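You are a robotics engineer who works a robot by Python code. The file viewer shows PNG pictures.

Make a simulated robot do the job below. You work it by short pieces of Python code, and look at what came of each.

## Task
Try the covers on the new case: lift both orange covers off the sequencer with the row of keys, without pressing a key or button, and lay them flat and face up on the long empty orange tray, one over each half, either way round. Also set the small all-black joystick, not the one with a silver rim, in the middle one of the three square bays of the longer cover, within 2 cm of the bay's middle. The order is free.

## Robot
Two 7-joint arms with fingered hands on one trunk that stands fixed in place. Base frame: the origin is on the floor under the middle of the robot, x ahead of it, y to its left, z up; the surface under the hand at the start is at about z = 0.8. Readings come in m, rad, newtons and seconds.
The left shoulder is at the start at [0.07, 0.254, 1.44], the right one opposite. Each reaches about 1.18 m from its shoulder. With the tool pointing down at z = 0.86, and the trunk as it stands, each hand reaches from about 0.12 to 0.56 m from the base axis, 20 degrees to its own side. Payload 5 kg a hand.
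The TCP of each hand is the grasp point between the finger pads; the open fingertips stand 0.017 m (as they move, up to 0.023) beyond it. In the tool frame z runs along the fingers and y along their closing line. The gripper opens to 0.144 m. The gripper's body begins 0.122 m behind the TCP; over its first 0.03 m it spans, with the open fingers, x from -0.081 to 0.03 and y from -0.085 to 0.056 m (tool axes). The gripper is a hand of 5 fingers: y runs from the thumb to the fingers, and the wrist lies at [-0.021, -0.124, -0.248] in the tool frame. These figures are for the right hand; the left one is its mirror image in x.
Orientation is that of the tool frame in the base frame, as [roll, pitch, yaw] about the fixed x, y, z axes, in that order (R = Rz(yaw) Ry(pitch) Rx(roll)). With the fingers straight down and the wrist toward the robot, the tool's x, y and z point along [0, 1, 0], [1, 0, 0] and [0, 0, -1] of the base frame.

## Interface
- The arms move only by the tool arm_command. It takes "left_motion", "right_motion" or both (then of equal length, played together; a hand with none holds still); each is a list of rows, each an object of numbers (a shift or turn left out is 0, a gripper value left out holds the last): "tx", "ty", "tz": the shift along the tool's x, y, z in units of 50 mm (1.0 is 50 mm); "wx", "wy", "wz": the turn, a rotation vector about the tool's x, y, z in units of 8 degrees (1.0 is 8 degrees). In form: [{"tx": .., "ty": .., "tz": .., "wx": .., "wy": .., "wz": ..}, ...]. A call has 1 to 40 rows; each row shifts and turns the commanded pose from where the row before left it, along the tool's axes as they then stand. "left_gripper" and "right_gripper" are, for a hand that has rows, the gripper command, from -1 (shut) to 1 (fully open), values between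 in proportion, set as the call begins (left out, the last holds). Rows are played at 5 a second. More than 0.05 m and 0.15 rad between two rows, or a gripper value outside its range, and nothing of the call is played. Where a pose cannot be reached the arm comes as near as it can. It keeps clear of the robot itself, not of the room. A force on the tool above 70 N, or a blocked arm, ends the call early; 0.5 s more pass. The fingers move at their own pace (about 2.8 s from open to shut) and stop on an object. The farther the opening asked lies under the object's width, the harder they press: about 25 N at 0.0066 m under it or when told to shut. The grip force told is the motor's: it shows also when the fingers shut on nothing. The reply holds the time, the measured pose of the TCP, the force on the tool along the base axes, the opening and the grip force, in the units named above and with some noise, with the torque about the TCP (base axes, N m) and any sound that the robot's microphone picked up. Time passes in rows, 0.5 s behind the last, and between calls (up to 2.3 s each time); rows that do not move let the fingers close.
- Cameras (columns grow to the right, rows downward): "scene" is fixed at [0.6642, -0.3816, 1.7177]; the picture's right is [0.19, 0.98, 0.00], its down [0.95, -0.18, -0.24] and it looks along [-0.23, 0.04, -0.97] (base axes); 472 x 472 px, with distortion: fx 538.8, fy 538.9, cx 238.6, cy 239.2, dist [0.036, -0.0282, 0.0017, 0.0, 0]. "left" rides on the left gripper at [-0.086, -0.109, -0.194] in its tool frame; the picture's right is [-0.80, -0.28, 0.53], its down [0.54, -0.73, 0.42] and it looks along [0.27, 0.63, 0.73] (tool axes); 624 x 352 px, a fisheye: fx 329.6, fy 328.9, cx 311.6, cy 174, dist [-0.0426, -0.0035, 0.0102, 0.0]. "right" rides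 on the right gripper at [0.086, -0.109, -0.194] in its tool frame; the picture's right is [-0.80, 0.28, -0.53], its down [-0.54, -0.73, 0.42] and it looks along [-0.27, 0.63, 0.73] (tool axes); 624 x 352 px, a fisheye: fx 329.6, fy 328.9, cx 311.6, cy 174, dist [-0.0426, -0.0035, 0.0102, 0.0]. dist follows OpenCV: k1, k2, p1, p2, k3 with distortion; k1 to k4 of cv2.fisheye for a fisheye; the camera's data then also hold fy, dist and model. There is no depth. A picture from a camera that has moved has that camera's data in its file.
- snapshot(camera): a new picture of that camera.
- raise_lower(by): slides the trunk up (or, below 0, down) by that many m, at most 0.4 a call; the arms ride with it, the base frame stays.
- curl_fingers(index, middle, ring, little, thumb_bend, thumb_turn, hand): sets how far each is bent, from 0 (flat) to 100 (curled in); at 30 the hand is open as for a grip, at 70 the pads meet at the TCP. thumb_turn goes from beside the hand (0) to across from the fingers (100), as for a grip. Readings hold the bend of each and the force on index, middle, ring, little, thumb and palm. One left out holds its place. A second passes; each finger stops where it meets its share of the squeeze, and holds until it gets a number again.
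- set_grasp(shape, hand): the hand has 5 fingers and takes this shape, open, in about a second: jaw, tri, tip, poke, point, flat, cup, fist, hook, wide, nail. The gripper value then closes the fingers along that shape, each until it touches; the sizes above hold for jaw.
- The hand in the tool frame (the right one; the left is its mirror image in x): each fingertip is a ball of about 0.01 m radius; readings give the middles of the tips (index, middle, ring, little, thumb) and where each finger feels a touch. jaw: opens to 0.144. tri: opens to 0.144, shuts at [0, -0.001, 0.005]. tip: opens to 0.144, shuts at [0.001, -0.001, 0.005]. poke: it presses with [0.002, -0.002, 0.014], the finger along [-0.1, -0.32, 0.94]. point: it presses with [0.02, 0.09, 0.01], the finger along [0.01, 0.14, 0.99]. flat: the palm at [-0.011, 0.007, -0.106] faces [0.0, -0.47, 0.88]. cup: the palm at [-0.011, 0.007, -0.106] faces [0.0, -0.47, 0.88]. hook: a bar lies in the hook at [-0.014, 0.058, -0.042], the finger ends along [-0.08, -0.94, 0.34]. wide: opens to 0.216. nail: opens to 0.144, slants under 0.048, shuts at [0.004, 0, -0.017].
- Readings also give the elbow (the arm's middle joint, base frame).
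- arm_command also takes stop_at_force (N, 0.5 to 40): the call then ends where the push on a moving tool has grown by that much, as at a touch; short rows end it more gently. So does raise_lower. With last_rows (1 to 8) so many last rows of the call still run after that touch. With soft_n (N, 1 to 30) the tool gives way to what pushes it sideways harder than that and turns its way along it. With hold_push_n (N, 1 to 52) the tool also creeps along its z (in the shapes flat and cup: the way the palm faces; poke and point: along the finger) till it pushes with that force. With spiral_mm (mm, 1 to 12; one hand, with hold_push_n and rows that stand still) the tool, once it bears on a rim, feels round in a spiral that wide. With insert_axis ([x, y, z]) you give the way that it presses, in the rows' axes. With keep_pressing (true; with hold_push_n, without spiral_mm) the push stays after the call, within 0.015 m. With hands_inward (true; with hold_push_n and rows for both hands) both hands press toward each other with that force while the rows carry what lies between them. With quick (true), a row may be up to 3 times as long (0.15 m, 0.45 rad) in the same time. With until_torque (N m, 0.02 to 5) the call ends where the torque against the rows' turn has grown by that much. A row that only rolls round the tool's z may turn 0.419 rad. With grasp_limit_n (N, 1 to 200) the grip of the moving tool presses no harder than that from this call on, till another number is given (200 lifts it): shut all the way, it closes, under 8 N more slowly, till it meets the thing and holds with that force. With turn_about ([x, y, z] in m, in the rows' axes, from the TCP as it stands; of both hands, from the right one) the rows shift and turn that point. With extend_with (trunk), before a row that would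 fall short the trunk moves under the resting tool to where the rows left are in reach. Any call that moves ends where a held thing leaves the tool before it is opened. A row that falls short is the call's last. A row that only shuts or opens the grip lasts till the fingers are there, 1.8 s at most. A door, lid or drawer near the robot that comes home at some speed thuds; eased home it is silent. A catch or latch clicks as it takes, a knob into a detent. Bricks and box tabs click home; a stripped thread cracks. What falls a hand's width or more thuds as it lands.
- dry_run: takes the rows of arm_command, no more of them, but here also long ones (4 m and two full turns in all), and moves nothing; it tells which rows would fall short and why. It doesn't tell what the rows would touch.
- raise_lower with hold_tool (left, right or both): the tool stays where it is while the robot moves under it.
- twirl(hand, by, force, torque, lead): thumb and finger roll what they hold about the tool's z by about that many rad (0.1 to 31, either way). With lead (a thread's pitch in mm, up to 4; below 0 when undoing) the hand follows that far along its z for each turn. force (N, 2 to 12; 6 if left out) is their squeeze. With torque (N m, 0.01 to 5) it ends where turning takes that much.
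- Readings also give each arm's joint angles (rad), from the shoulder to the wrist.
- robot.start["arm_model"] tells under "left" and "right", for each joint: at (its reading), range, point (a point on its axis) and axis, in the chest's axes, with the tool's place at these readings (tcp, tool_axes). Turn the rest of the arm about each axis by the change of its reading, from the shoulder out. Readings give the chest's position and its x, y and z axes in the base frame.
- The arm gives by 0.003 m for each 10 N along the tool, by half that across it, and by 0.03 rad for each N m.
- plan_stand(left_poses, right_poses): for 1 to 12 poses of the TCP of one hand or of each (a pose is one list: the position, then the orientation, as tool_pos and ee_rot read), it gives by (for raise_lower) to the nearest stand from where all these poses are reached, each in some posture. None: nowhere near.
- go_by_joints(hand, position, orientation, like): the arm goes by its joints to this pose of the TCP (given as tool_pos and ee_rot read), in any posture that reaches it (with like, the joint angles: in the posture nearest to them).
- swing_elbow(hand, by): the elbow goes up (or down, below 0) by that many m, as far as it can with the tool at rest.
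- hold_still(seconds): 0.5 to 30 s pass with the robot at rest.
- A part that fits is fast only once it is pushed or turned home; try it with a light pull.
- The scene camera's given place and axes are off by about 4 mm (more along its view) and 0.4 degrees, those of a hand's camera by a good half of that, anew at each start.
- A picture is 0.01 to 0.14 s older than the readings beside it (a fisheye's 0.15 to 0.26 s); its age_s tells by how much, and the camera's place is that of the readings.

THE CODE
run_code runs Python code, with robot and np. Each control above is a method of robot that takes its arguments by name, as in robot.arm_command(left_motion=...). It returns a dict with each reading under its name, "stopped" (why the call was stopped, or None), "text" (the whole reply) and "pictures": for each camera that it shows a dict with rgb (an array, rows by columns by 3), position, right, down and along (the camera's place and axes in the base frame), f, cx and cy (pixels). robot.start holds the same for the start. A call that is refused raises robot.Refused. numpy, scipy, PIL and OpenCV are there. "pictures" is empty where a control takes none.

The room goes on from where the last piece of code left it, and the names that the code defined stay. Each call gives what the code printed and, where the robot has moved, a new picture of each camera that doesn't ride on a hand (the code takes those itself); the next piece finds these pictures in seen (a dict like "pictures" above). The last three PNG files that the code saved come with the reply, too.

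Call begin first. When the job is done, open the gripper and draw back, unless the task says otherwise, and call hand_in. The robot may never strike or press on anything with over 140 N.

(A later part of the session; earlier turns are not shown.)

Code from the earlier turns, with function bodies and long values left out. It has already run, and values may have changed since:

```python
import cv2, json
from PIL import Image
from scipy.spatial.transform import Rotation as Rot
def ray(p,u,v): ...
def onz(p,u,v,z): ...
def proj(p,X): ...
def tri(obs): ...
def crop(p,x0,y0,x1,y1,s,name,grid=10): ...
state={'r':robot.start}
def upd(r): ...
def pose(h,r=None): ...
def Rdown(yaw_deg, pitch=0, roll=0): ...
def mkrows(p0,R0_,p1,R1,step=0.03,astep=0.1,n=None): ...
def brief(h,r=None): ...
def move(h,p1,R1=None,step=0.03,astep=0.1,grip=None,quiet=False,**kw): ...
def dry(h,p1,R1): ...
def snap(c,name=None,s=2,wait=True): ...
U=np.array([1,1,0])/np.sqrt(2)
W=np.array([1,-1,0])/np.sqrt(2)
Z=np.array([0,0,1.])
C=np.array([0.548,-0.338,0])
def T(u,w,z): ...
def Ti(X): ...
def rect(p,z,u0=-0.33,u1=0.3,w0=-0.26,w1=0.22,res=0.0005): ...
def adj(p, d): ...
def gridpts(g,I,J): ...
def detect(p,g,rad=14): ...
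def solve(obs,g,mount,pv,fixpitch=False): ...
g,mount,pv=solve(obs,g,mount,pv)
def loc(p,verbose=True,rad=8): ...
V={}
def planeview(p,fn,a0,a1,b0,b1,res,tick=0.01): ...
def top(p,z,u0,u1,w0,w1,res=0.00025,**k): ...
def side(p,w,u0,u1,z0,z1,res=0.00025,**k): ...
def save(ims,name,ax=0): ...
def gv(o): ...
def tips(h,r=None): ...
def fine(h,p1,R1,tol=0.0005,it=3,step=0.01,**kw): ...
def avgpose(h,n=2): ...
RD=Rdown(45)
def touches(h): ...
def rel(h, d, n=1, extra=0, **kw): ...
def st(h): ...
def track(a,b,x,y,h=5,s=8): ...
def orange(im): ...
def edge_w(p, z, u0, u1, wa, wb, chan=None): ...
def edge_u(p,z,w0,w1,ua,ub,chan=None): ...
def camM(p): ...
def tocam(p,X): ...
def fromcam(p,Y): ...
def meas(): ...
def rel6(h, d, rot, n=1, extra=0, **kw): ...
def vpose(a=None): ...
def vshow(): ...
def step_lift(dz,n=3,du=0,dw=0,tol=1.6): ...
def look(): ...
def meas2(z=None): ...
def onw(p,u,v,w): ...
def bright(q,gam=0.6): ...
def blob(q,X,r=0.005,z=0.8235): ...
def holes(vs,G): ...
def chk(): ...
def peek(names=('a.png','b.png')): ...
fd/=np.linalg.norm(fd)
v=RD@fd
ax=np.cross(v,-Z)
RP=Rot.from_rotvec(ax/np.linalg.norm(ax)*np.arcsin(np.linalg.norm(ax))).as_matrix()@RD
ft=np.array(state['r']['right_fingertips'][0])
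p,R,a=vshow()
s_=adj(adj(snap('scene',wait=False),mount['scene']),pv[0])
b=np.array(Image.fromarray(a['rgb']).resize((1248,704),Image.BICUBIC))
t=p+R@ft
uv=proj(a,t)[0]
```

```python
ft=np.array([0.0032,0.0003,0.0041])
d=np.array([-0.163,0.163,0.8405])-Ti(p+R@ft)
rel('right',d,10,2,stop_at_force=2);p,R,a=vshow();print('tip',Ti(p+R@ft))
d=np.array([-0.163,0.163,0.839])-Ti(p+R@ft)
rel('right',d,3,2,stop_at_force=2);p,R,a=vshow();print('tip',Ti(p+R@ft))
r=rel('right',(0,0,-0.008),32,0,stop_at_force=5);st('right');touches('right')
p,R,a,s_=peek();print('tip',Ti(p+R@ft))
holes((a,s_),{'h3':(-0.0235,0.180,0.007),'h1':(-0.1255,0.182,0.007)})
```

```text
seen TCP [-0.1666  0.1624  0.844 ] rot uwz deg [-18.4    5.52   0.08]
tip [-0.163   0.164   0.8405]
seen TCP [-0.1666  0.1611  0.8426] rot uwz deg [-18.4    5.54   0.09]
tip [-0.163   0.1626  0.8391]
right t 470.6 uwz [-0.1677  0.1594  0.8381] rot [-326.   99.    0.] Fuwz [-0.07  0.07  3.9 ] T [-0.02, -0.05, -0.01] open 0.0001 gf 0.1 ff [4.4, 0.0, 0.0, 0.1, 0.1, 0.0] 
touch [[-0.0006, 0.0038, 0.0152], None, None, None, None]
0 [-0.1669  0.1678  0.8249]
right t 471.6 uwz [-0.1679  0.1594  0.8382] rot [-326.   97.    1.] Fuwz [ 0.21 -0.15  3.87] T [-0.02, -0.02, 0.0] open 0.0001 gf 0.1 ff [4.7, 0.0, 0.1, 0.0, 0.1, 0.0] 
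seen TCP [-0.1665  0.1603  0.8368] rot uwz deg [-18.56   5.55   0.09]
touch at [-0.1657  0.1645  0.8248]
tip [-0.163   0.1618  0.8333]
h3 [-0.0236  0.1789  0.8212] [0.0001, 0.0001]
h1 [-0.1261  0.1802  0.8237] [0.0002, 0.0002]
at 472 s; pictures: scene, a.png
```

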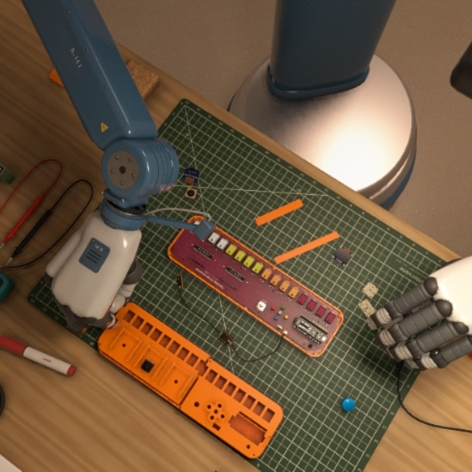

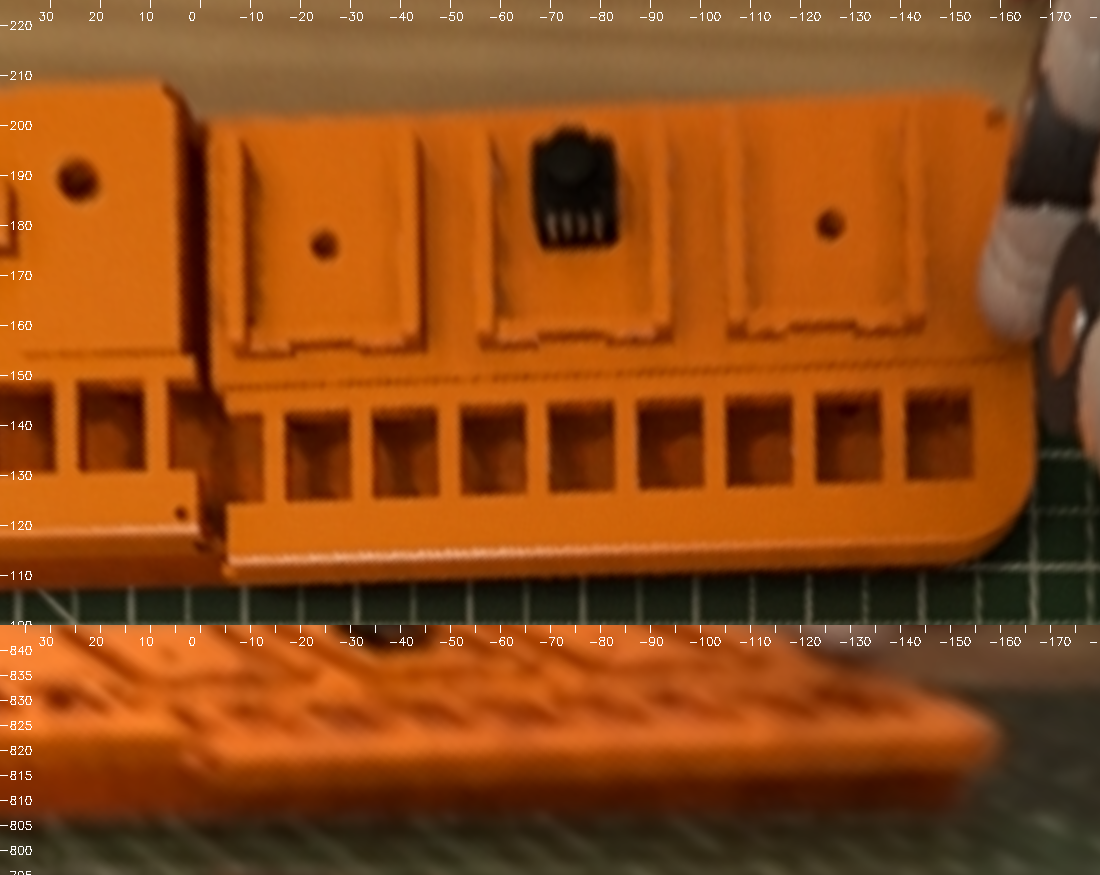

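```python
r=rel('right',(0.0005,0.003,-0.0003),10,1,stop_at_force=6);st('right');touches('right')
p,R,a,s_=peek();print('tip',Ti(p+R@ft))
holes((a,s_),{'h3':(-0.0235,0.180,0.007),'h1':(-0.1255,0.182,0.007),'shaft':(0.024,0.188,0.007)})
print('tray far (scene)',[edge_w(s_,0.8167,u,u+0.02,0.2075,0.215) for u in (0.1,0.03,-0.03,-0.06,-0.09,-0.13)])
save([top(s_,0.8205,-0.18,0.04,0.10,0.225,res=0.0002)],'b.png')
```

```text
right t 474.8 uwz [-0.1658  0.1648  0.8358] rot [-324.   97.   -1.] Fuwz [0.71 1.41 2.9 ] T [-0.03, 0.0, 0.0] open 0.0001 gf 0.0 ff [2.2, 0.0, 0.0, 0.0, 0.1, 0.1] 
touch [[0.0008, -0.0005, 0.0128], None, None, None, None]
0 [-0.1638  0.1684  0.8236]
right t 475.9 uwz [-0.1662  0.1642  0.837 ] rot [-323.   99.   -2.] Fuwz [-0.   -0.28  3.63] T [0.01, -0.04, -0.01] open 0.0001 gf 0.1 ff [4.7, 0.0, 0.0, 0.0, 0.0, 0.1] 
seen TCP [-0.1661  0.1628  0.8372] rot uwz deg [-18.61   5.54   0.02]
touch at [-0.1661  0.1726  0.824 ]
tip [-0.1625  0.1644  0.8337]
h3 [-0.0233  0.1789  0.8233] [0.0, 0.0]
h1 [-0.1256  0.1836  0.8242] [0.0001, 0.0001]
shaft [0.0241 0.1873 0.8246] [0.0, 0.0]
tray far (scene) [np.float64(208.0), np.float64(208.4), np.float64(211.0), np.float64(212.2), np.float64(213.2), np.float64(214.0)]
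at 476 s; pictures: scene, a.png, b.png
```

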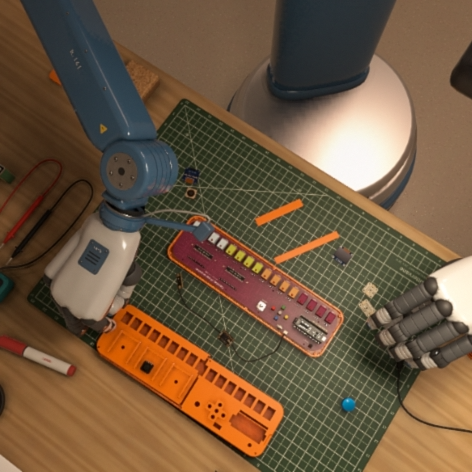

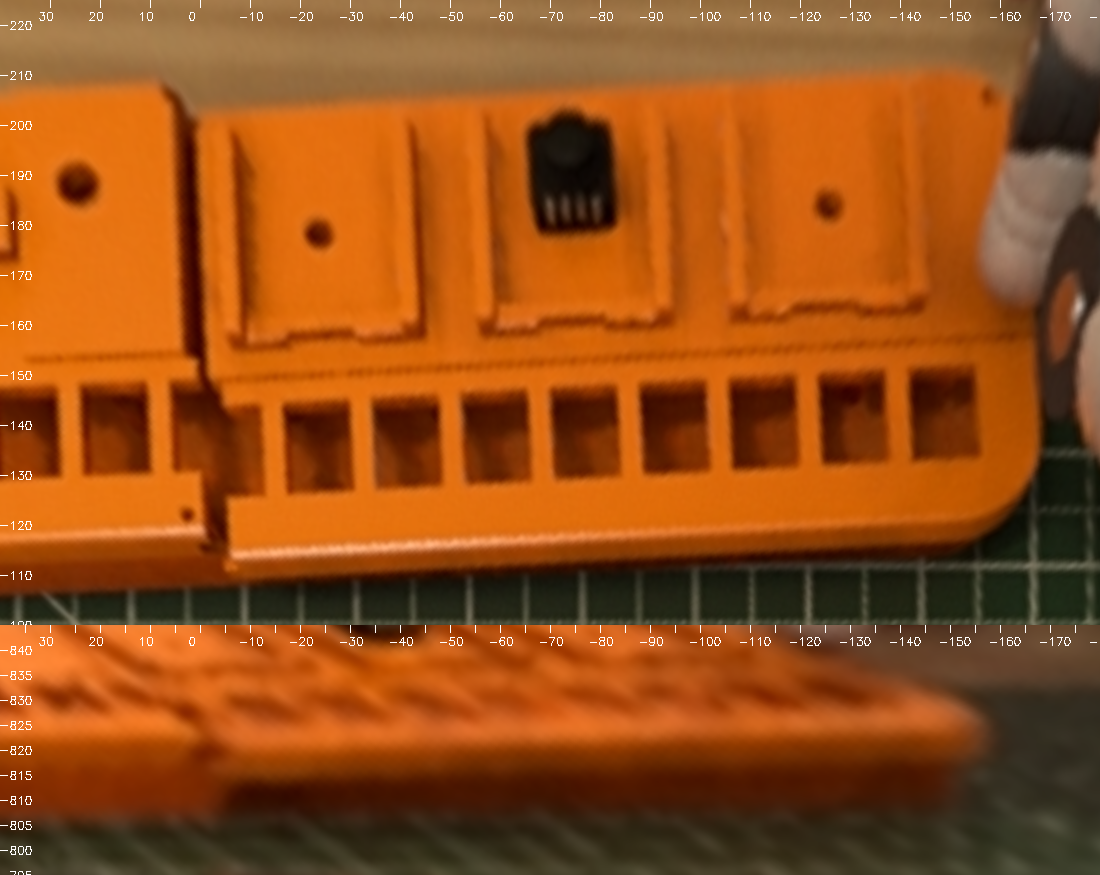

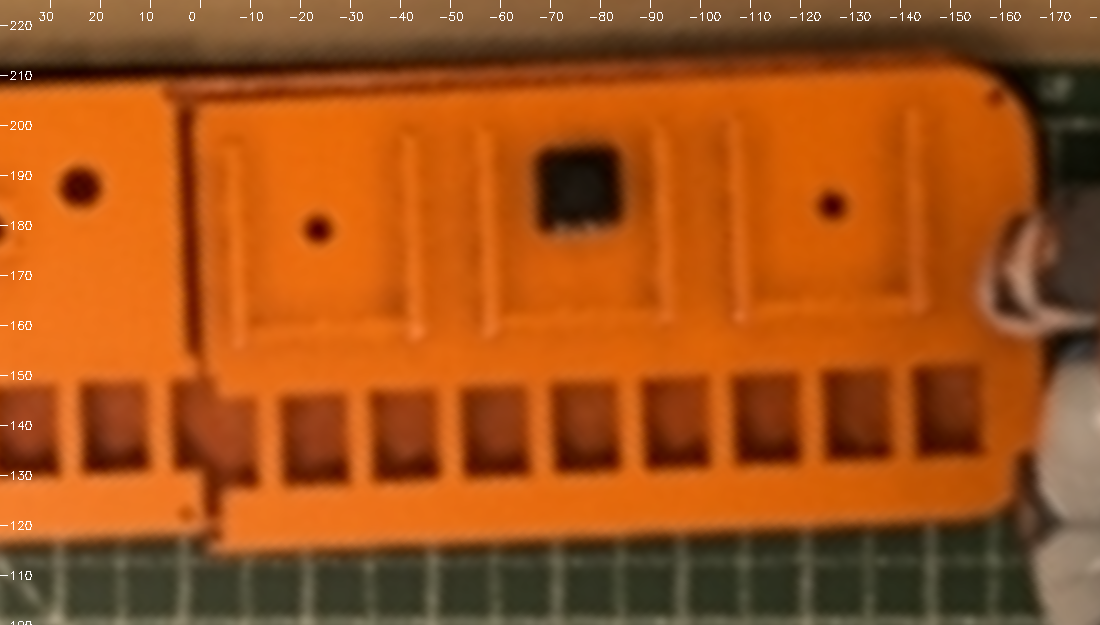

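```python
rel('right',(0,0,0.03),12,0);st('right')
move('right',T(-0.18,0.15,0.90),Rdown(55,5),step=0.012,astep=0.05)
A1=loc(snap('right','a.png'))
AS=adj(adj(snap('scene',wait=False),mount['scene']),pv[0])
holes((A1,AS),{'h3':(-0.0235,0.179,0.007),'h1':(-0.1255,0.184,0.007),'shaft':(0.024,0.188,0.007),'jack':(0.1255,0.191,0.006)})
def trayedges(q,us=(0.1,0.06,0.02,-0.03,-0.06,-0.09,-0.13)):
    # outer far edge in the scene picture: where orange ends
    out=[]
    for u in us:
        ws=np.arange(0.2,0.222,0.0001);uu,ww=np.meshgrid(np.linspace(u,u+0.02,30),ws)
        X=C+uu[...,None]*U+ww[...,None]*W+0.8167*Z
        uv=proj(q,X.reshape(-1,3)).reshape(uu.shape+(2,)).astype(np.float32)
        pr=orange(cv2.remap(q['rgb'].astype(np.float32),uv[...,0],uv[...,1],cv2.INTER_CUBIC)).mean(1)
        k=np.where(pr>65)[0].max();out.append((round((u+0.01)*1000),round(float(ws[k])*1000,1)))
    return out
print(trayedges(AS));print(trayedges(V['S0']))
save([top(AS,0.8215,-0.18,0.16,0.10,0.225,res=0.00025),top(A1,0.8215,-0.18,0.16,0.10,0.225,res=0.00025)],'b.png')
```

```text
right t 479.3 uwz [-0.1665  0.1634  0.8663] rot [-324.   98.    0.] Fuwz [ 0.28 -0.85 -0.5 ] T [-0.01, 0.0, 0.0] open 0.0001 gf 0.0 ff [0.0, 0.0, 0.0, 0.0, 0.0, 0.0] 
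right t 481.0 pos [0.5273, -0.5719, 0.9] rot [174.8  -0.3  54.9] F [0.9, 0.1, 0.3] T [0.02, -0.02, -0.01] open 0.0001 gf 0.0 ff [0.0, 0.0, 0.1, 0.0, 0.1, 0.0] stop None
loc right 33 [ 0.    0.56  0.48 -0.15 -0.02 -0.29] 0.047
h3 [-0.0232  0.1789  0.8204] [0.0, 0.0]
h1 [-0.1255  0.1833  0.8241] [0.0, 0.0]
shaft [0.0241 0.1875 0.8244] [0.0, 0.0]
jack [0.126  0.1914 0.8235] [0.0001, 0.0001]
[(110, 206.0), (70, 207.6), (30, 209.1), (-20, 210.8), (-50, 211.8), (-80, 212.8), (-120, 213.6)]
[(110, 208.9), (70, 208.8), (30, 209.0), (-20, 208.9), (-50, 209.0), (-80, 209.0), (-120, 209.0)]
at 482 s; pictures: scene, a.png, b.png
```

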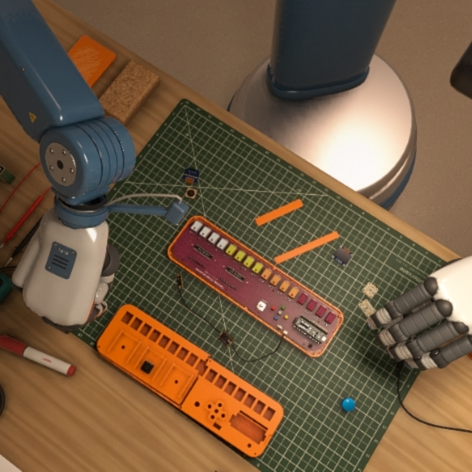

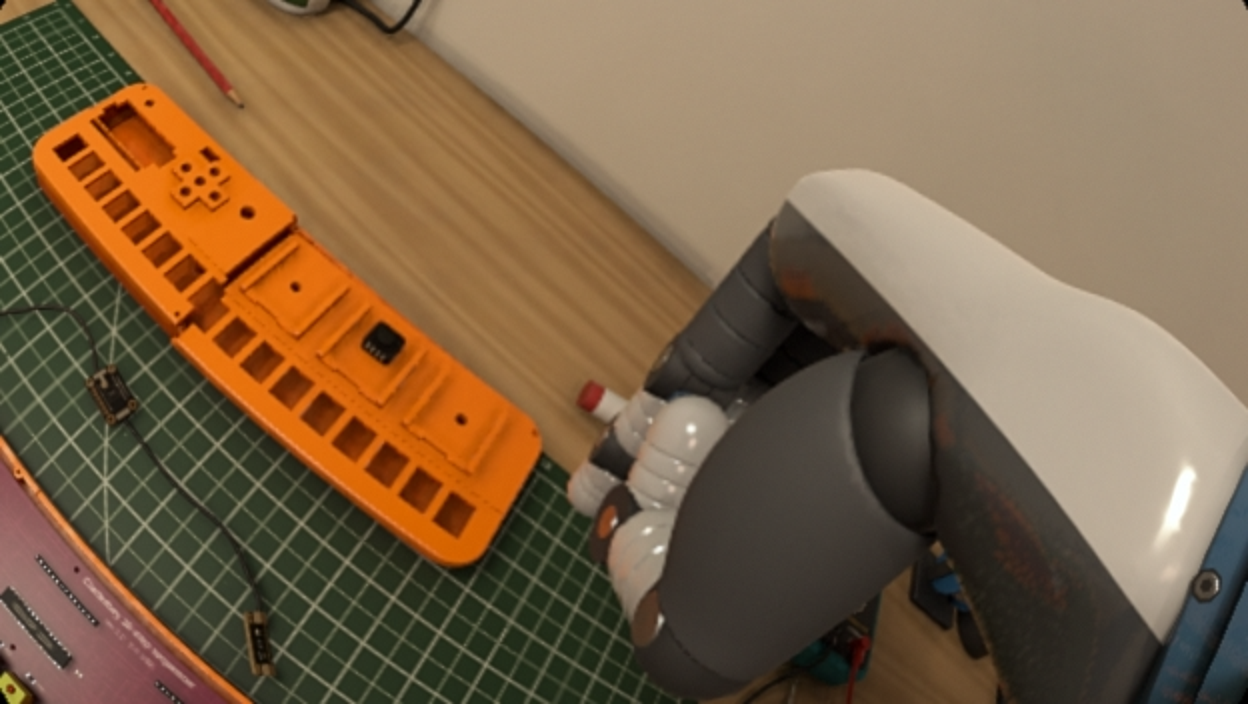

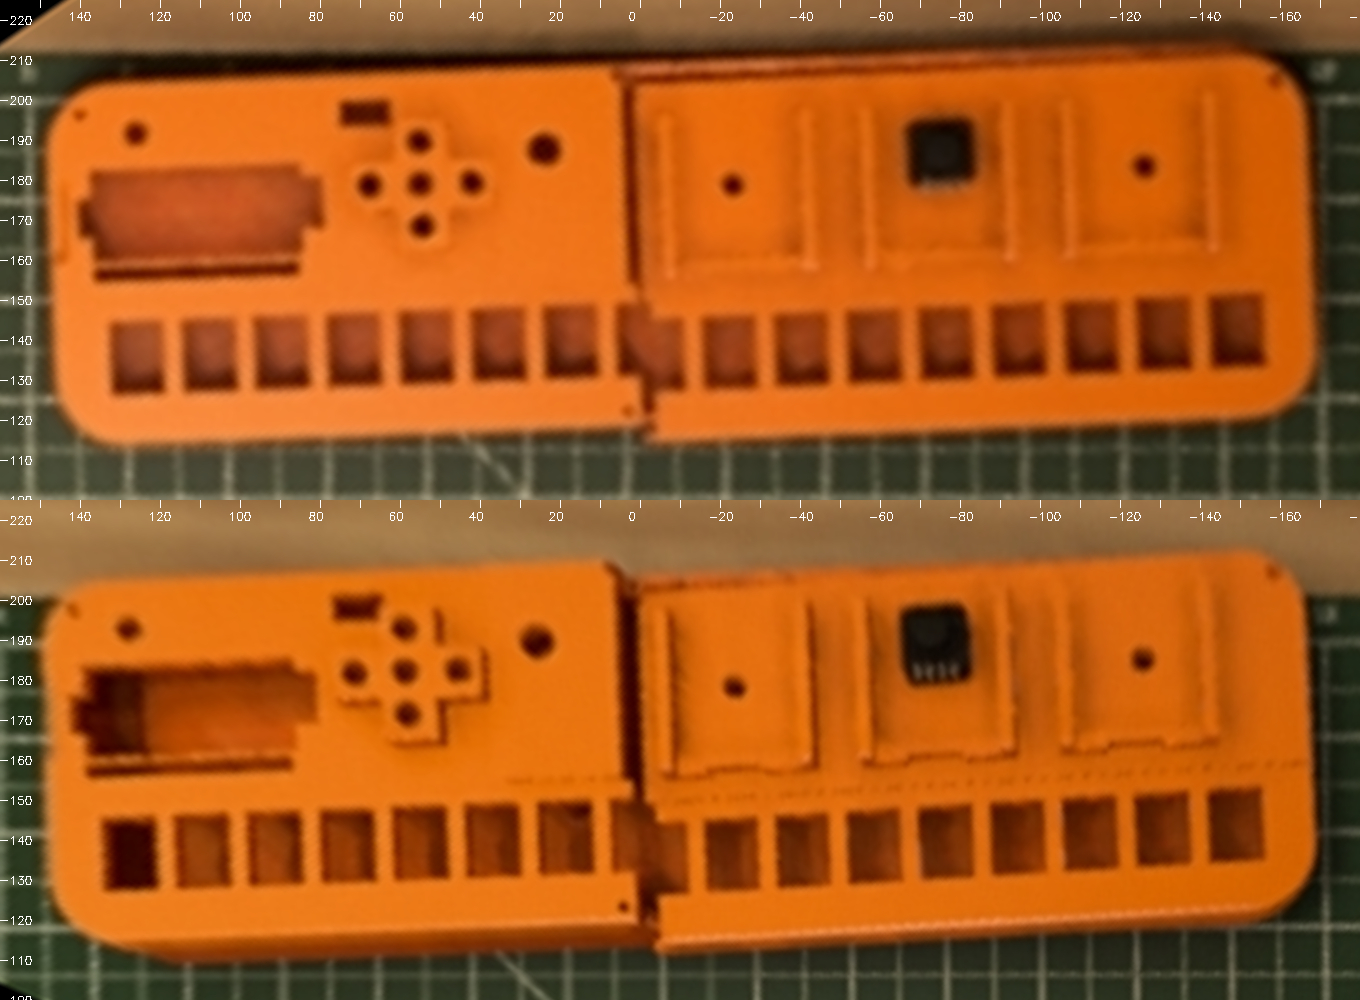

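```python
move('right',T(-0.0405,0.1375,0.875)-RP@ft,RP,step=0.012,astep=0.05)
p,R,a=vshow()
rel('right',np.array([-0.0405,0.1378,0.836])-Ti(p+R@ft),12,2,stop_at_force=2.5);p,R,a=vshow();print('tip',Ti(p+R@ft))
d=np.array([-0.0405,0.1378,0.834])-Ti(p+R@ft);rel('right',d,3,1,stop_at_force=2.5)
r=rel('right',(0,0,-0.008),24,0,stop_at_force=1.8);st('right');touches('right')
p,R,a=vshow();print('tip',Ti(p+R@ft))
Image.fromarray(a['rgb']).resize((1248,704),Image.BICUBIC).save('b.png')
sd=np.array([-1,0.0335,0])
r=rel('right',sd*0.012,12,1,hold_push_n=1.5,stop_at_force=5);st('right');touches('right')
p,R,a=vshow();print('tip',Ti(p+R@ft))
s_=adj(adj(snap('scene',wait=False),mount['scene']),pv[0]);print(trayedges(s_,(0.1,0.06,0.02)))
Image.fromarray(a['rgb']).resize((1248,704),Image.BICUBIC).save('c.png')
```

```text
right t 484.3 pos [0.6121, -0.4632, 0.8776] rot [161.2  -5.4  46.1] F [0.8, 0.4, -0.3] T [0.0, 0.0, -0.02] open 0.0001 gf 0.0 ff [0.1, 0.0, 0.0, 0.0, 0.1, 0.1] stop None
seen TCP [-0.0443  0.1335  0.8782] rot uwz deg [-18.62   5.58   0.12]
seen TCP [-0.0447  0.1368  0.8394] rot uwz deg [-18.67   5.58   0.11]
tip [-0.0412  0.1384  0.8359]
right t 494.5 uwz [-0.0432  0.1368  0.8316] rot [-326.   97.   -3.] Fuwz [-1.41 -0.57  2.4 ] T [0.02, 0.0, 0.02] open 0.0001 gf 0.0 ff [1.6, 0.0, 0.0, 0.0, 0.0, 0.0] 
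touch [[0.0076, 0.0009, 0.0118], None, None, None, None]
0 [-0.0345  0.1413  0.8215]
seen TCP [-0.0424  0.1362  0.8306] rot uwz deg [-18.63   5.62   0.11]
tip [-0.0388  0.1378  0.8271]
right t 498.2 uwz [-0.0534  0.1363  0.8313] rot [-326.   97.   -3.] Fuwz [ 1.84 -2.83  1.  ] T [-0.01, 0.02, 0.06] open 0.0001 gf 0.0 ff [4.5, 0.0, 0.0, 0.0, 0.1, 0.0] 
touch [[0.0036, 0.007, 0.0118], None, None, None, None]
0 [-0.0488  0.1466  0.8228]
seen TCP [-0.0547  0.1366  0.8293] rot uwz deg [-18.73   5.58   0.1 ]
tip [-0.0511  0.1382  0.8258]
[(110, 206.4), (70, 208.1), (30, 209.9)]
at 499 s; pictures: scene, b.png, c.png
```

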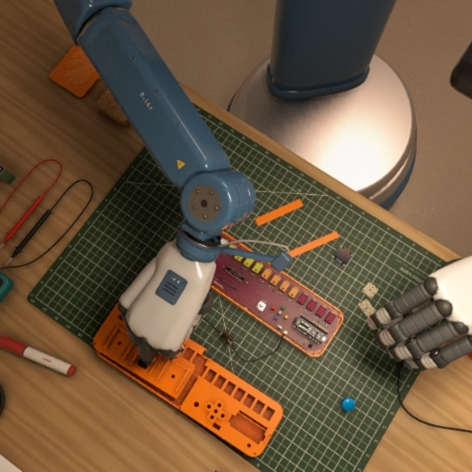

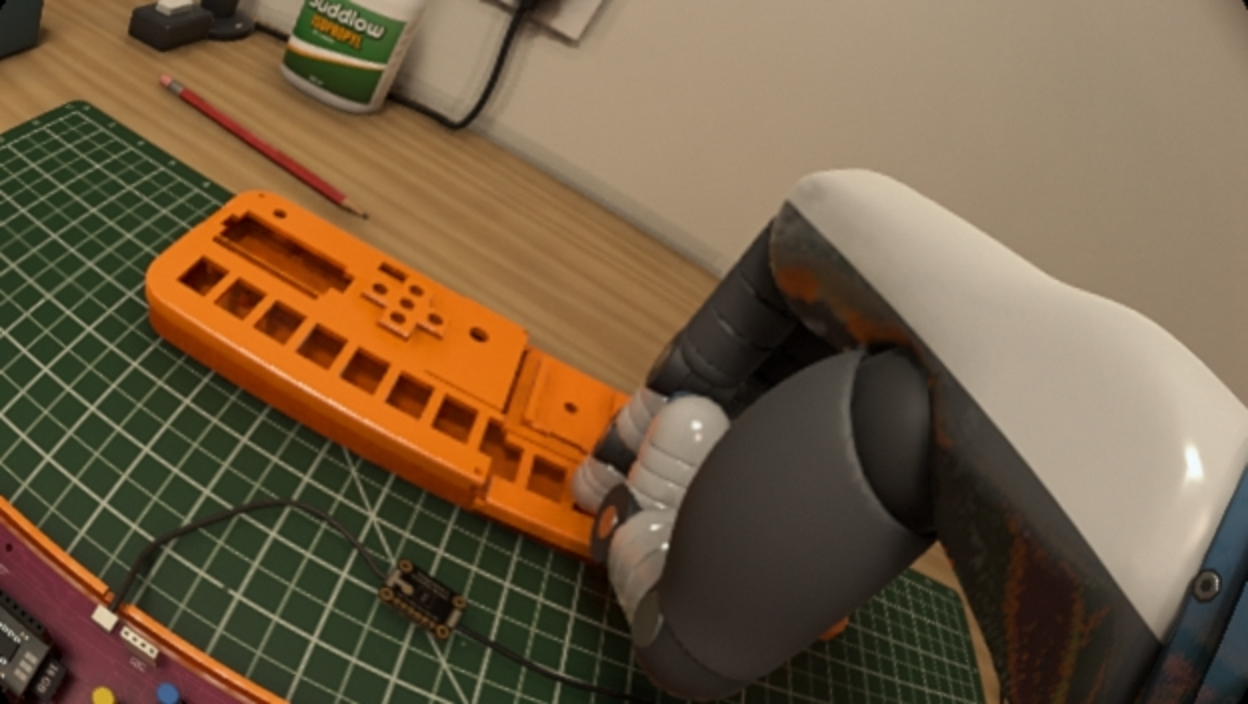

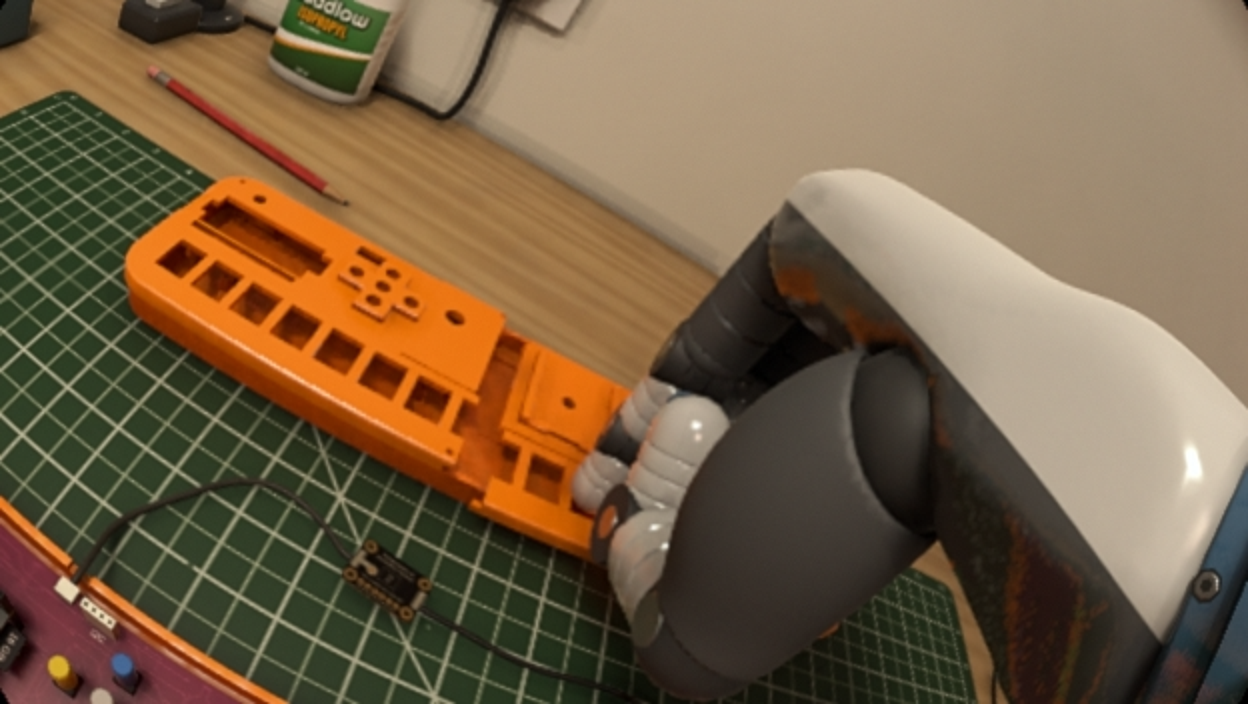

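```python
rel('right',(0,-0.0008,0.0005),3,2);upd(robot.hold_still(seconds=1));st('right');touches('right')
r=rel('right',sd*0.025,25,1,stop_at_force=5);st('right')
upd(robot.hold_still(seconds=1));st('right');touches('right')
p,R,a=vshow();print('tip',Ti(p+R@ft))
s_=adj(adj(snap('scene',wait=False),mount['scene']),pv[0]);print(trayedges(s_,(0.1,0.06,0.02,-0.025)))
Image.fromarray(a['rgb']).resize((1248,704),Image.BICUBIC).save('c.png')
ql=loc(snap('left',wait=False),False);crop(ql,370,90,520,220,7,'b.png')
```

```text
right t 501.2 uwz [-0.0554  0.1359  0.8284] rot [-326.   99.   -4.] Fuwz [ 0.01 -0.27  0.16] T [0.02, -0.02, 0.0] open 0.0001 gf 0.1 ff [1.1, 0.0, 0.0, 0.0, 0.0, 0.0] 
touch [[0.0036, -0.0053, 0.0094], None, None, None, None]
0 [-0.0509  0.1338  0.8182]
right t 506.9 uwz [-0.0791  0.1365  0.8286] rot [-326.   99.   -4.] Fuwz [ 1.56 -0.14  1.3 ] T [0.02, 0.02, -0.05] open 0.0001 gf 0.0 ff [3.0, 0.0, 0.0, 0.0, 0.1, 0.1] 
right t 507.9 uwz [-0.0793  0.1364  0.8285] rot [-327.   97.   -1.] Fuwz [ 1.34 -0.03  1.11] T [0.03, -0.02, -0.01] open 0.0001 gf 0.0 ff [3.0, 0.0, 0.1, 0.0, 0.1, 0.0] 
touch [[-0.0004, -0.0073, 0.0085], None, None, None, None]
0 [-0.0787  0.1322  0.8181]
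seen TCP [-0.0788  0.1355  0.8286] rot uwz deg [-18.63   5.62   0.09]
tip [-0.0753  0.137   0.8252]
[(110, 204.5), (70, 207.6), (30, 210.6), (-15, 214.2)]
at 508 s; pictures: scene, c.png, b.png
```

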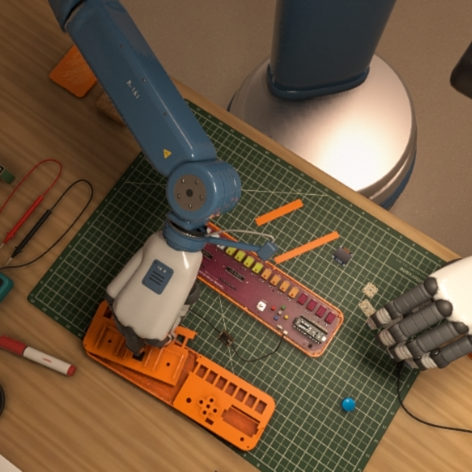

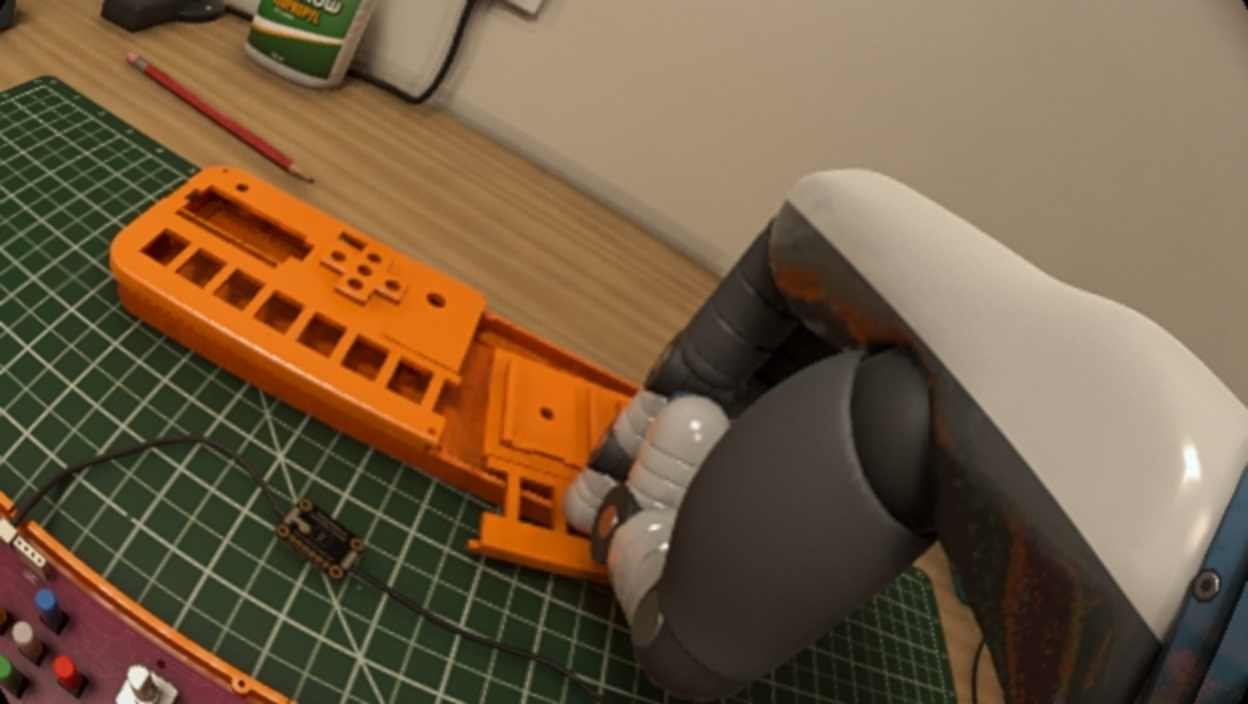

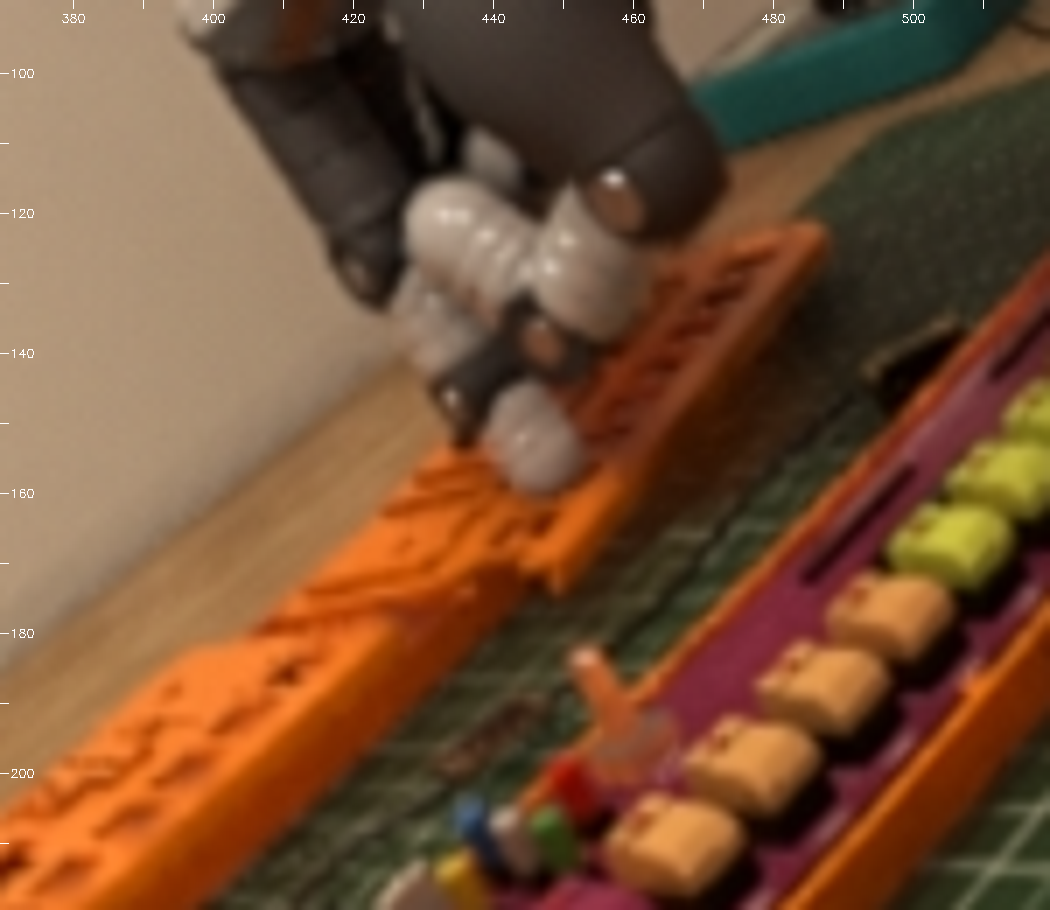

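```python
rel('right',(0,0,0.004),4,1);rel('right',(0,0,0.05),10,0);st('right')
move('right',T(-0.19,0.15,0.905),Rdown(55,5),step=0.012,astep=0.05)
A1=loc(snap('right','a.png'))
move('right',T(-0.23,0.20,0.905),Rdown(85,10),step=0.012,astep=0.06)
A3=loc(snap('right','c.png'))
AS=adj(adj(snap('scene',wait=False),mount['scene']),pv[0])
save([top(AS,0.8215,-0.21,0.14,0.08,0.24,res=0.00025),top(A1,0.8215,-0.21,0.14,0.08,0.24,res=0.00025)],'b.png')
```

```text
right t 512.4 uwz [-0.0793  0.1353  0.8831] rot [-326.   98.   -4.] Fuwz [-0.21 -0.64 -0.2 ] T [-0.07, 0.05, 0.01] open 0.0001 gf 0.0 ff [0.0, 0.0, 0.0, 0.0, 0.0, 0.0] 
right t 514.7 pos [0.5199, -0.5788, 0.9035] rot [174.8  -0.2  55. ] F [-0.4, -0.2, -0.3] T [-0.02, 0.0, 0.0] open 0.0001 gf 0.1 ff [0.0, 0.0, 0.1, 0.0, 0.1, 0.0] stop None
loc right 34 [-1.22 -0.43 -0.23 -0.14 -1.29  0.06] 0.053
right t 517.5 pos [0.528, -0.6423, 0.9058] rot [170.2  -0.2  84.9] F [-0.4, 0.6, 0.1] T [0.01, -0.01, 0.0] open 0.0001 gf 0.0 ff [0.0, 0.0, 0.0, 0.0, 0.0, 0.0] stop None
loc right 61 [ 0.48 -0.26 -0.6   1.41 -0.38  0.62] 0.067
at 518 s; pictures: scene, a.png, c.png, b.png
```

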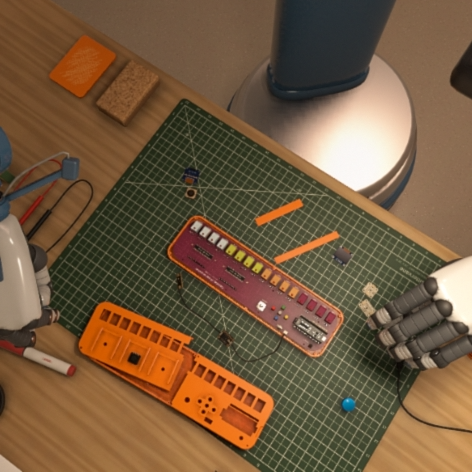

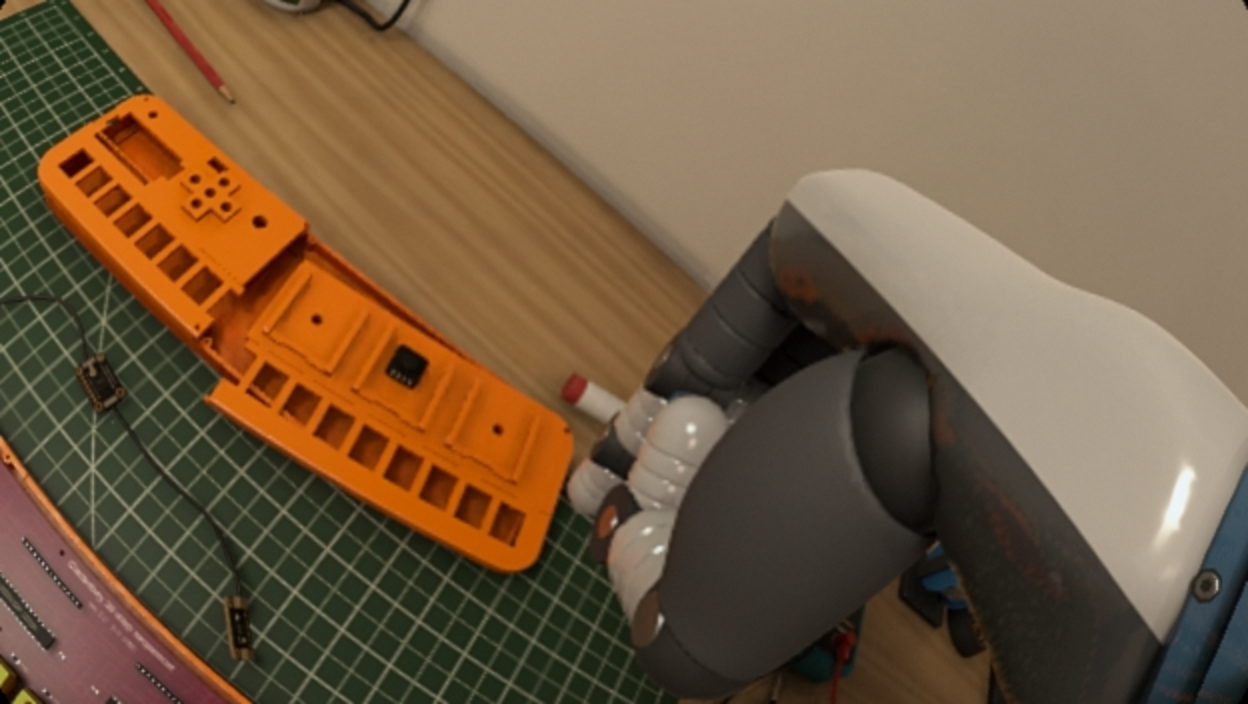

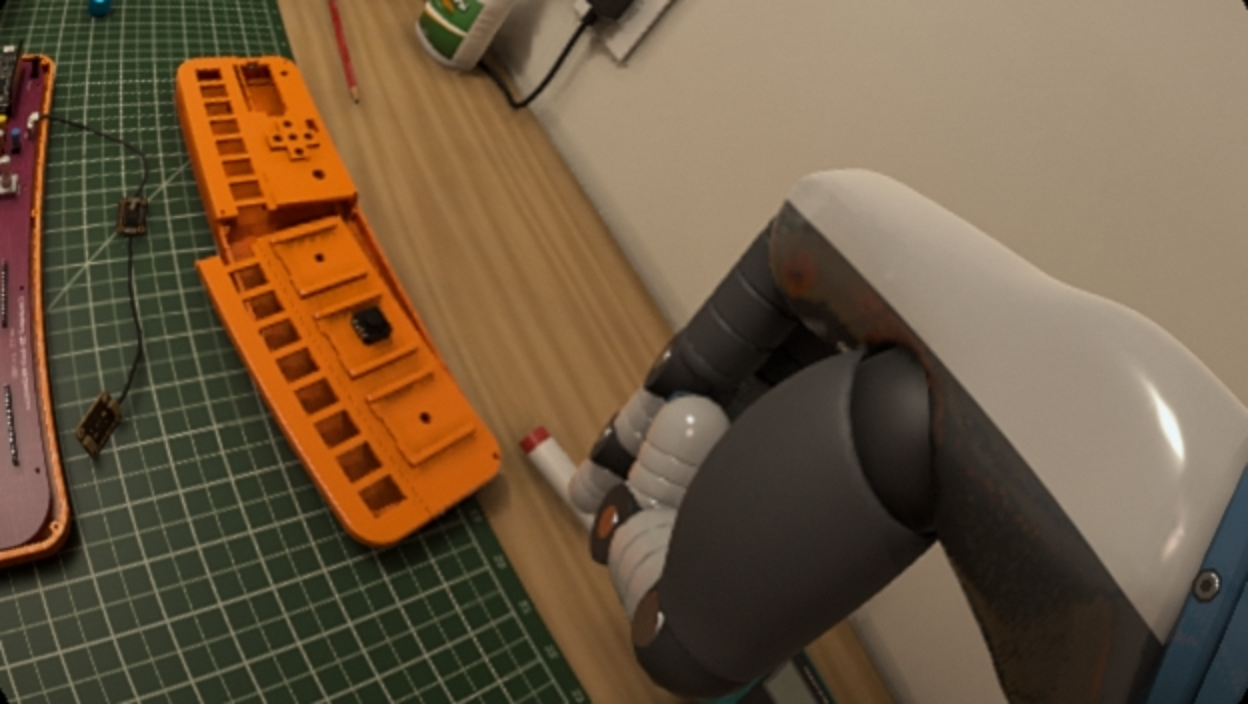

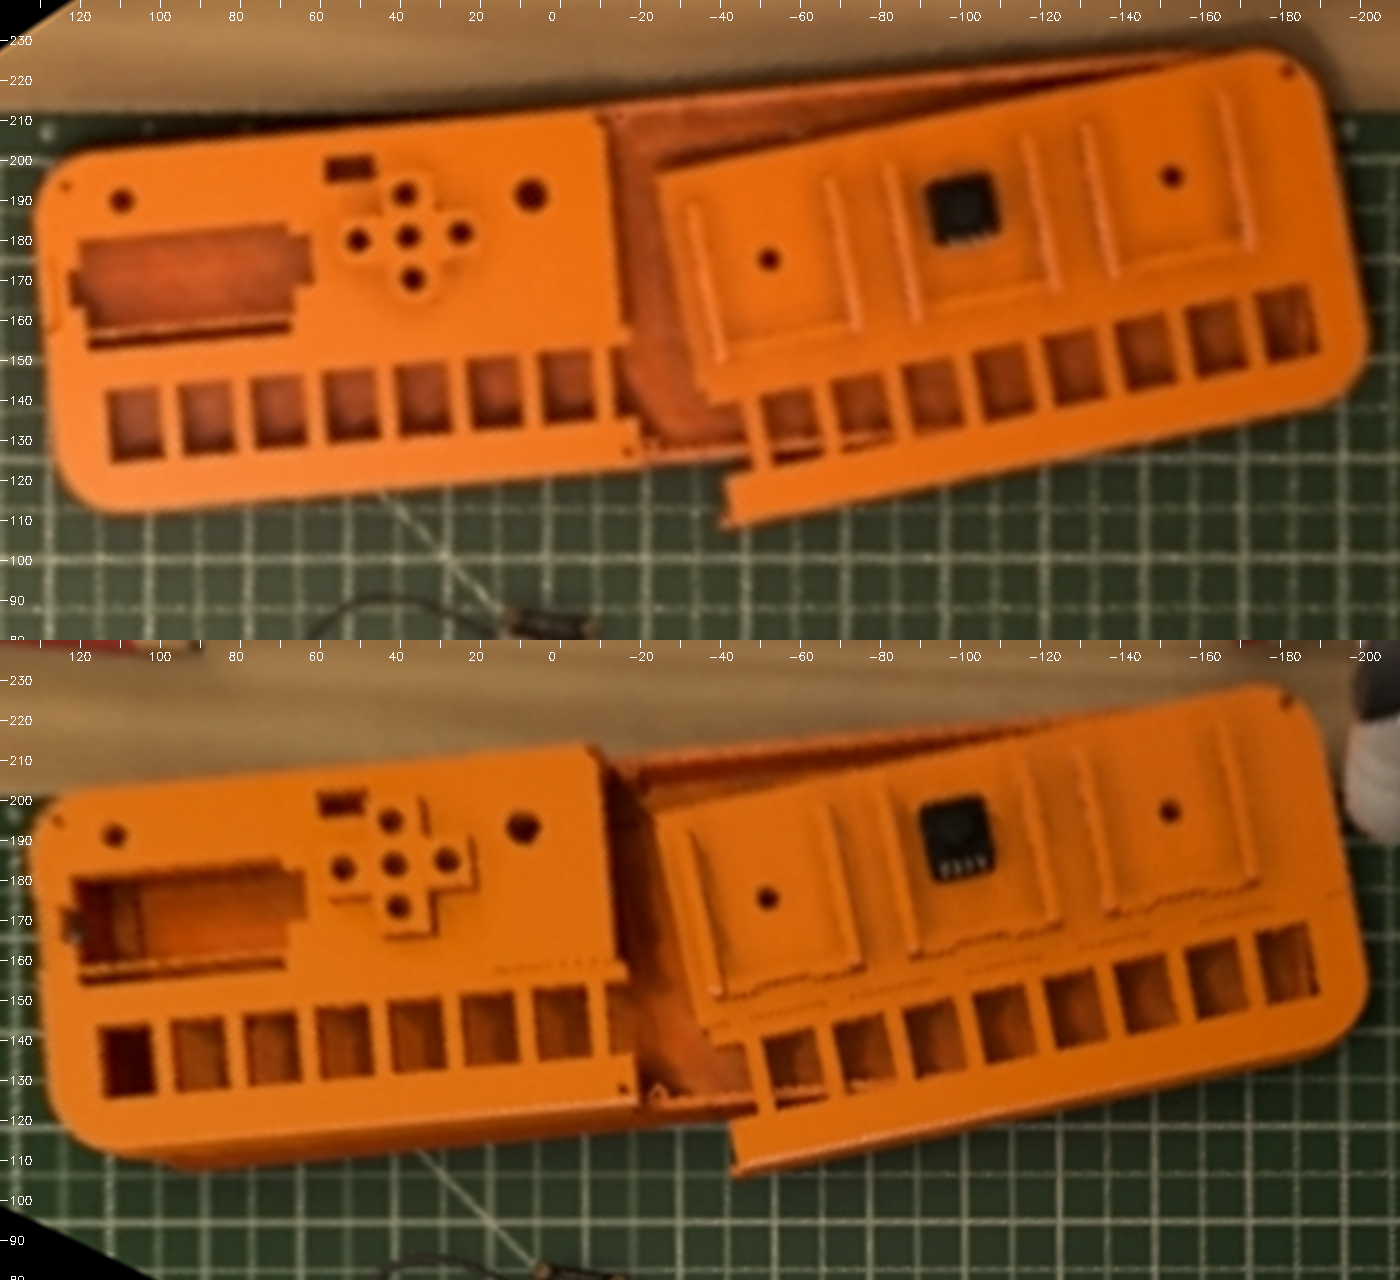

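```python
S=adj(adj(snap('scene',wait=False),mount['scene']),pv[0])
im=top(S,0.823,-0.26,0.18,0.06,0.28,0.0004)
save([im],'t.png')
```

```text
at 518 s; pictures: t.png
```

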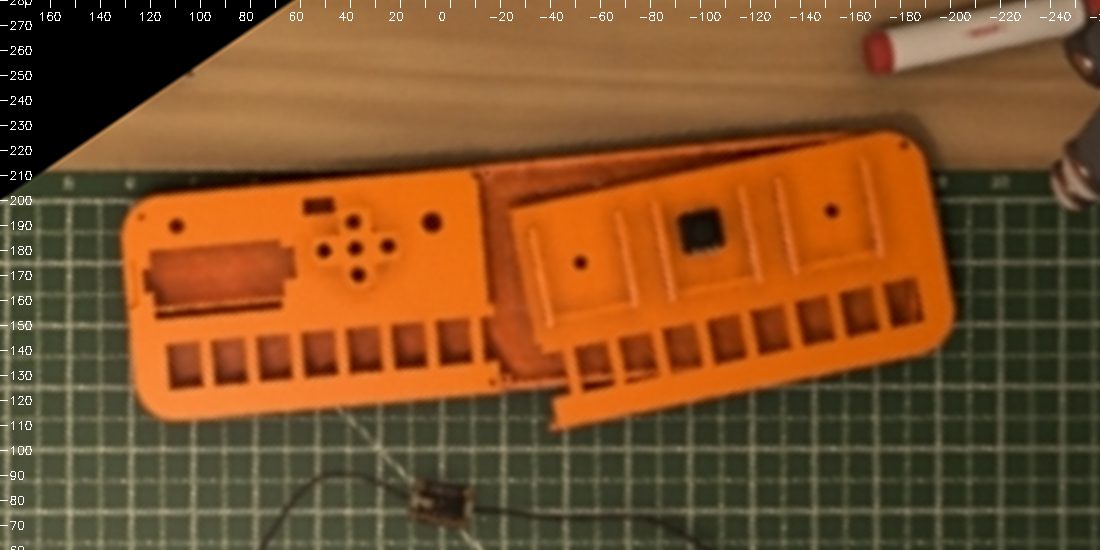

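```python
holes((A1,A3,AS),{'h3':(-0.052,0.175,0.005),'h1':(-0.153,0.196,0.005),'screw':(-0.182,0.222,0.003),'shaft':(0.007,0.191,0.006),'jack':(0.110,0.190,0.005)})
ql=loc(snap('left','l.png'),True);qr=loc(snap('right','r.png',wait=False),True)
st('right');st('left')
```

```text
h3 [-0.0521  0.175   0.8222] [0.0001, 0.0001, 0.0002]
h1 [-0.1523  0.1957  0.8234] [0.0002, 0.0001, 0.0001]
screw [-0.1827  0.2236  0.824 ] [0.0006, 0.0006, 0.0011]
shaft [0.0076 0.1907 0.8245] [0.0001, 0.0003, 0.0003]
jack [0.1095 0.1895 0.8235] [0.0001, 0.0002, 0.0001]
loc left 52 [ 1.77 -1.45 -0.01  1.26 -0.19  0.24] 0.09
loc right 60 [ 0.51 -0.34 -0.46  1.5  -0.07  0.73] 0.064
right t 518.5 uwz [-0.2294  0.2007  0.9057] rot [-162.   63. -694.] Fuwz [ 0.12  0.04 -0.27] T [-0.01, -0.03, -0.02] open 0.0001 gf 0.1 ff [0.0, 0.0, 0.0, 0.0, 0.0, 0.0] 
left t 518.5 uwz [ 0.1896 -0.069   0.9052] rot [-772. -184.  445.] Fuwz [-0.01  0.11  0.17] T [-0.01, 0.0, 0.0] open 0.0136 gf 0.0 ff [0.0, 0.1, 0.1, 0.1, 0.0, 0.0]
at 518 s; pictures: scene, l.png, r.png
```

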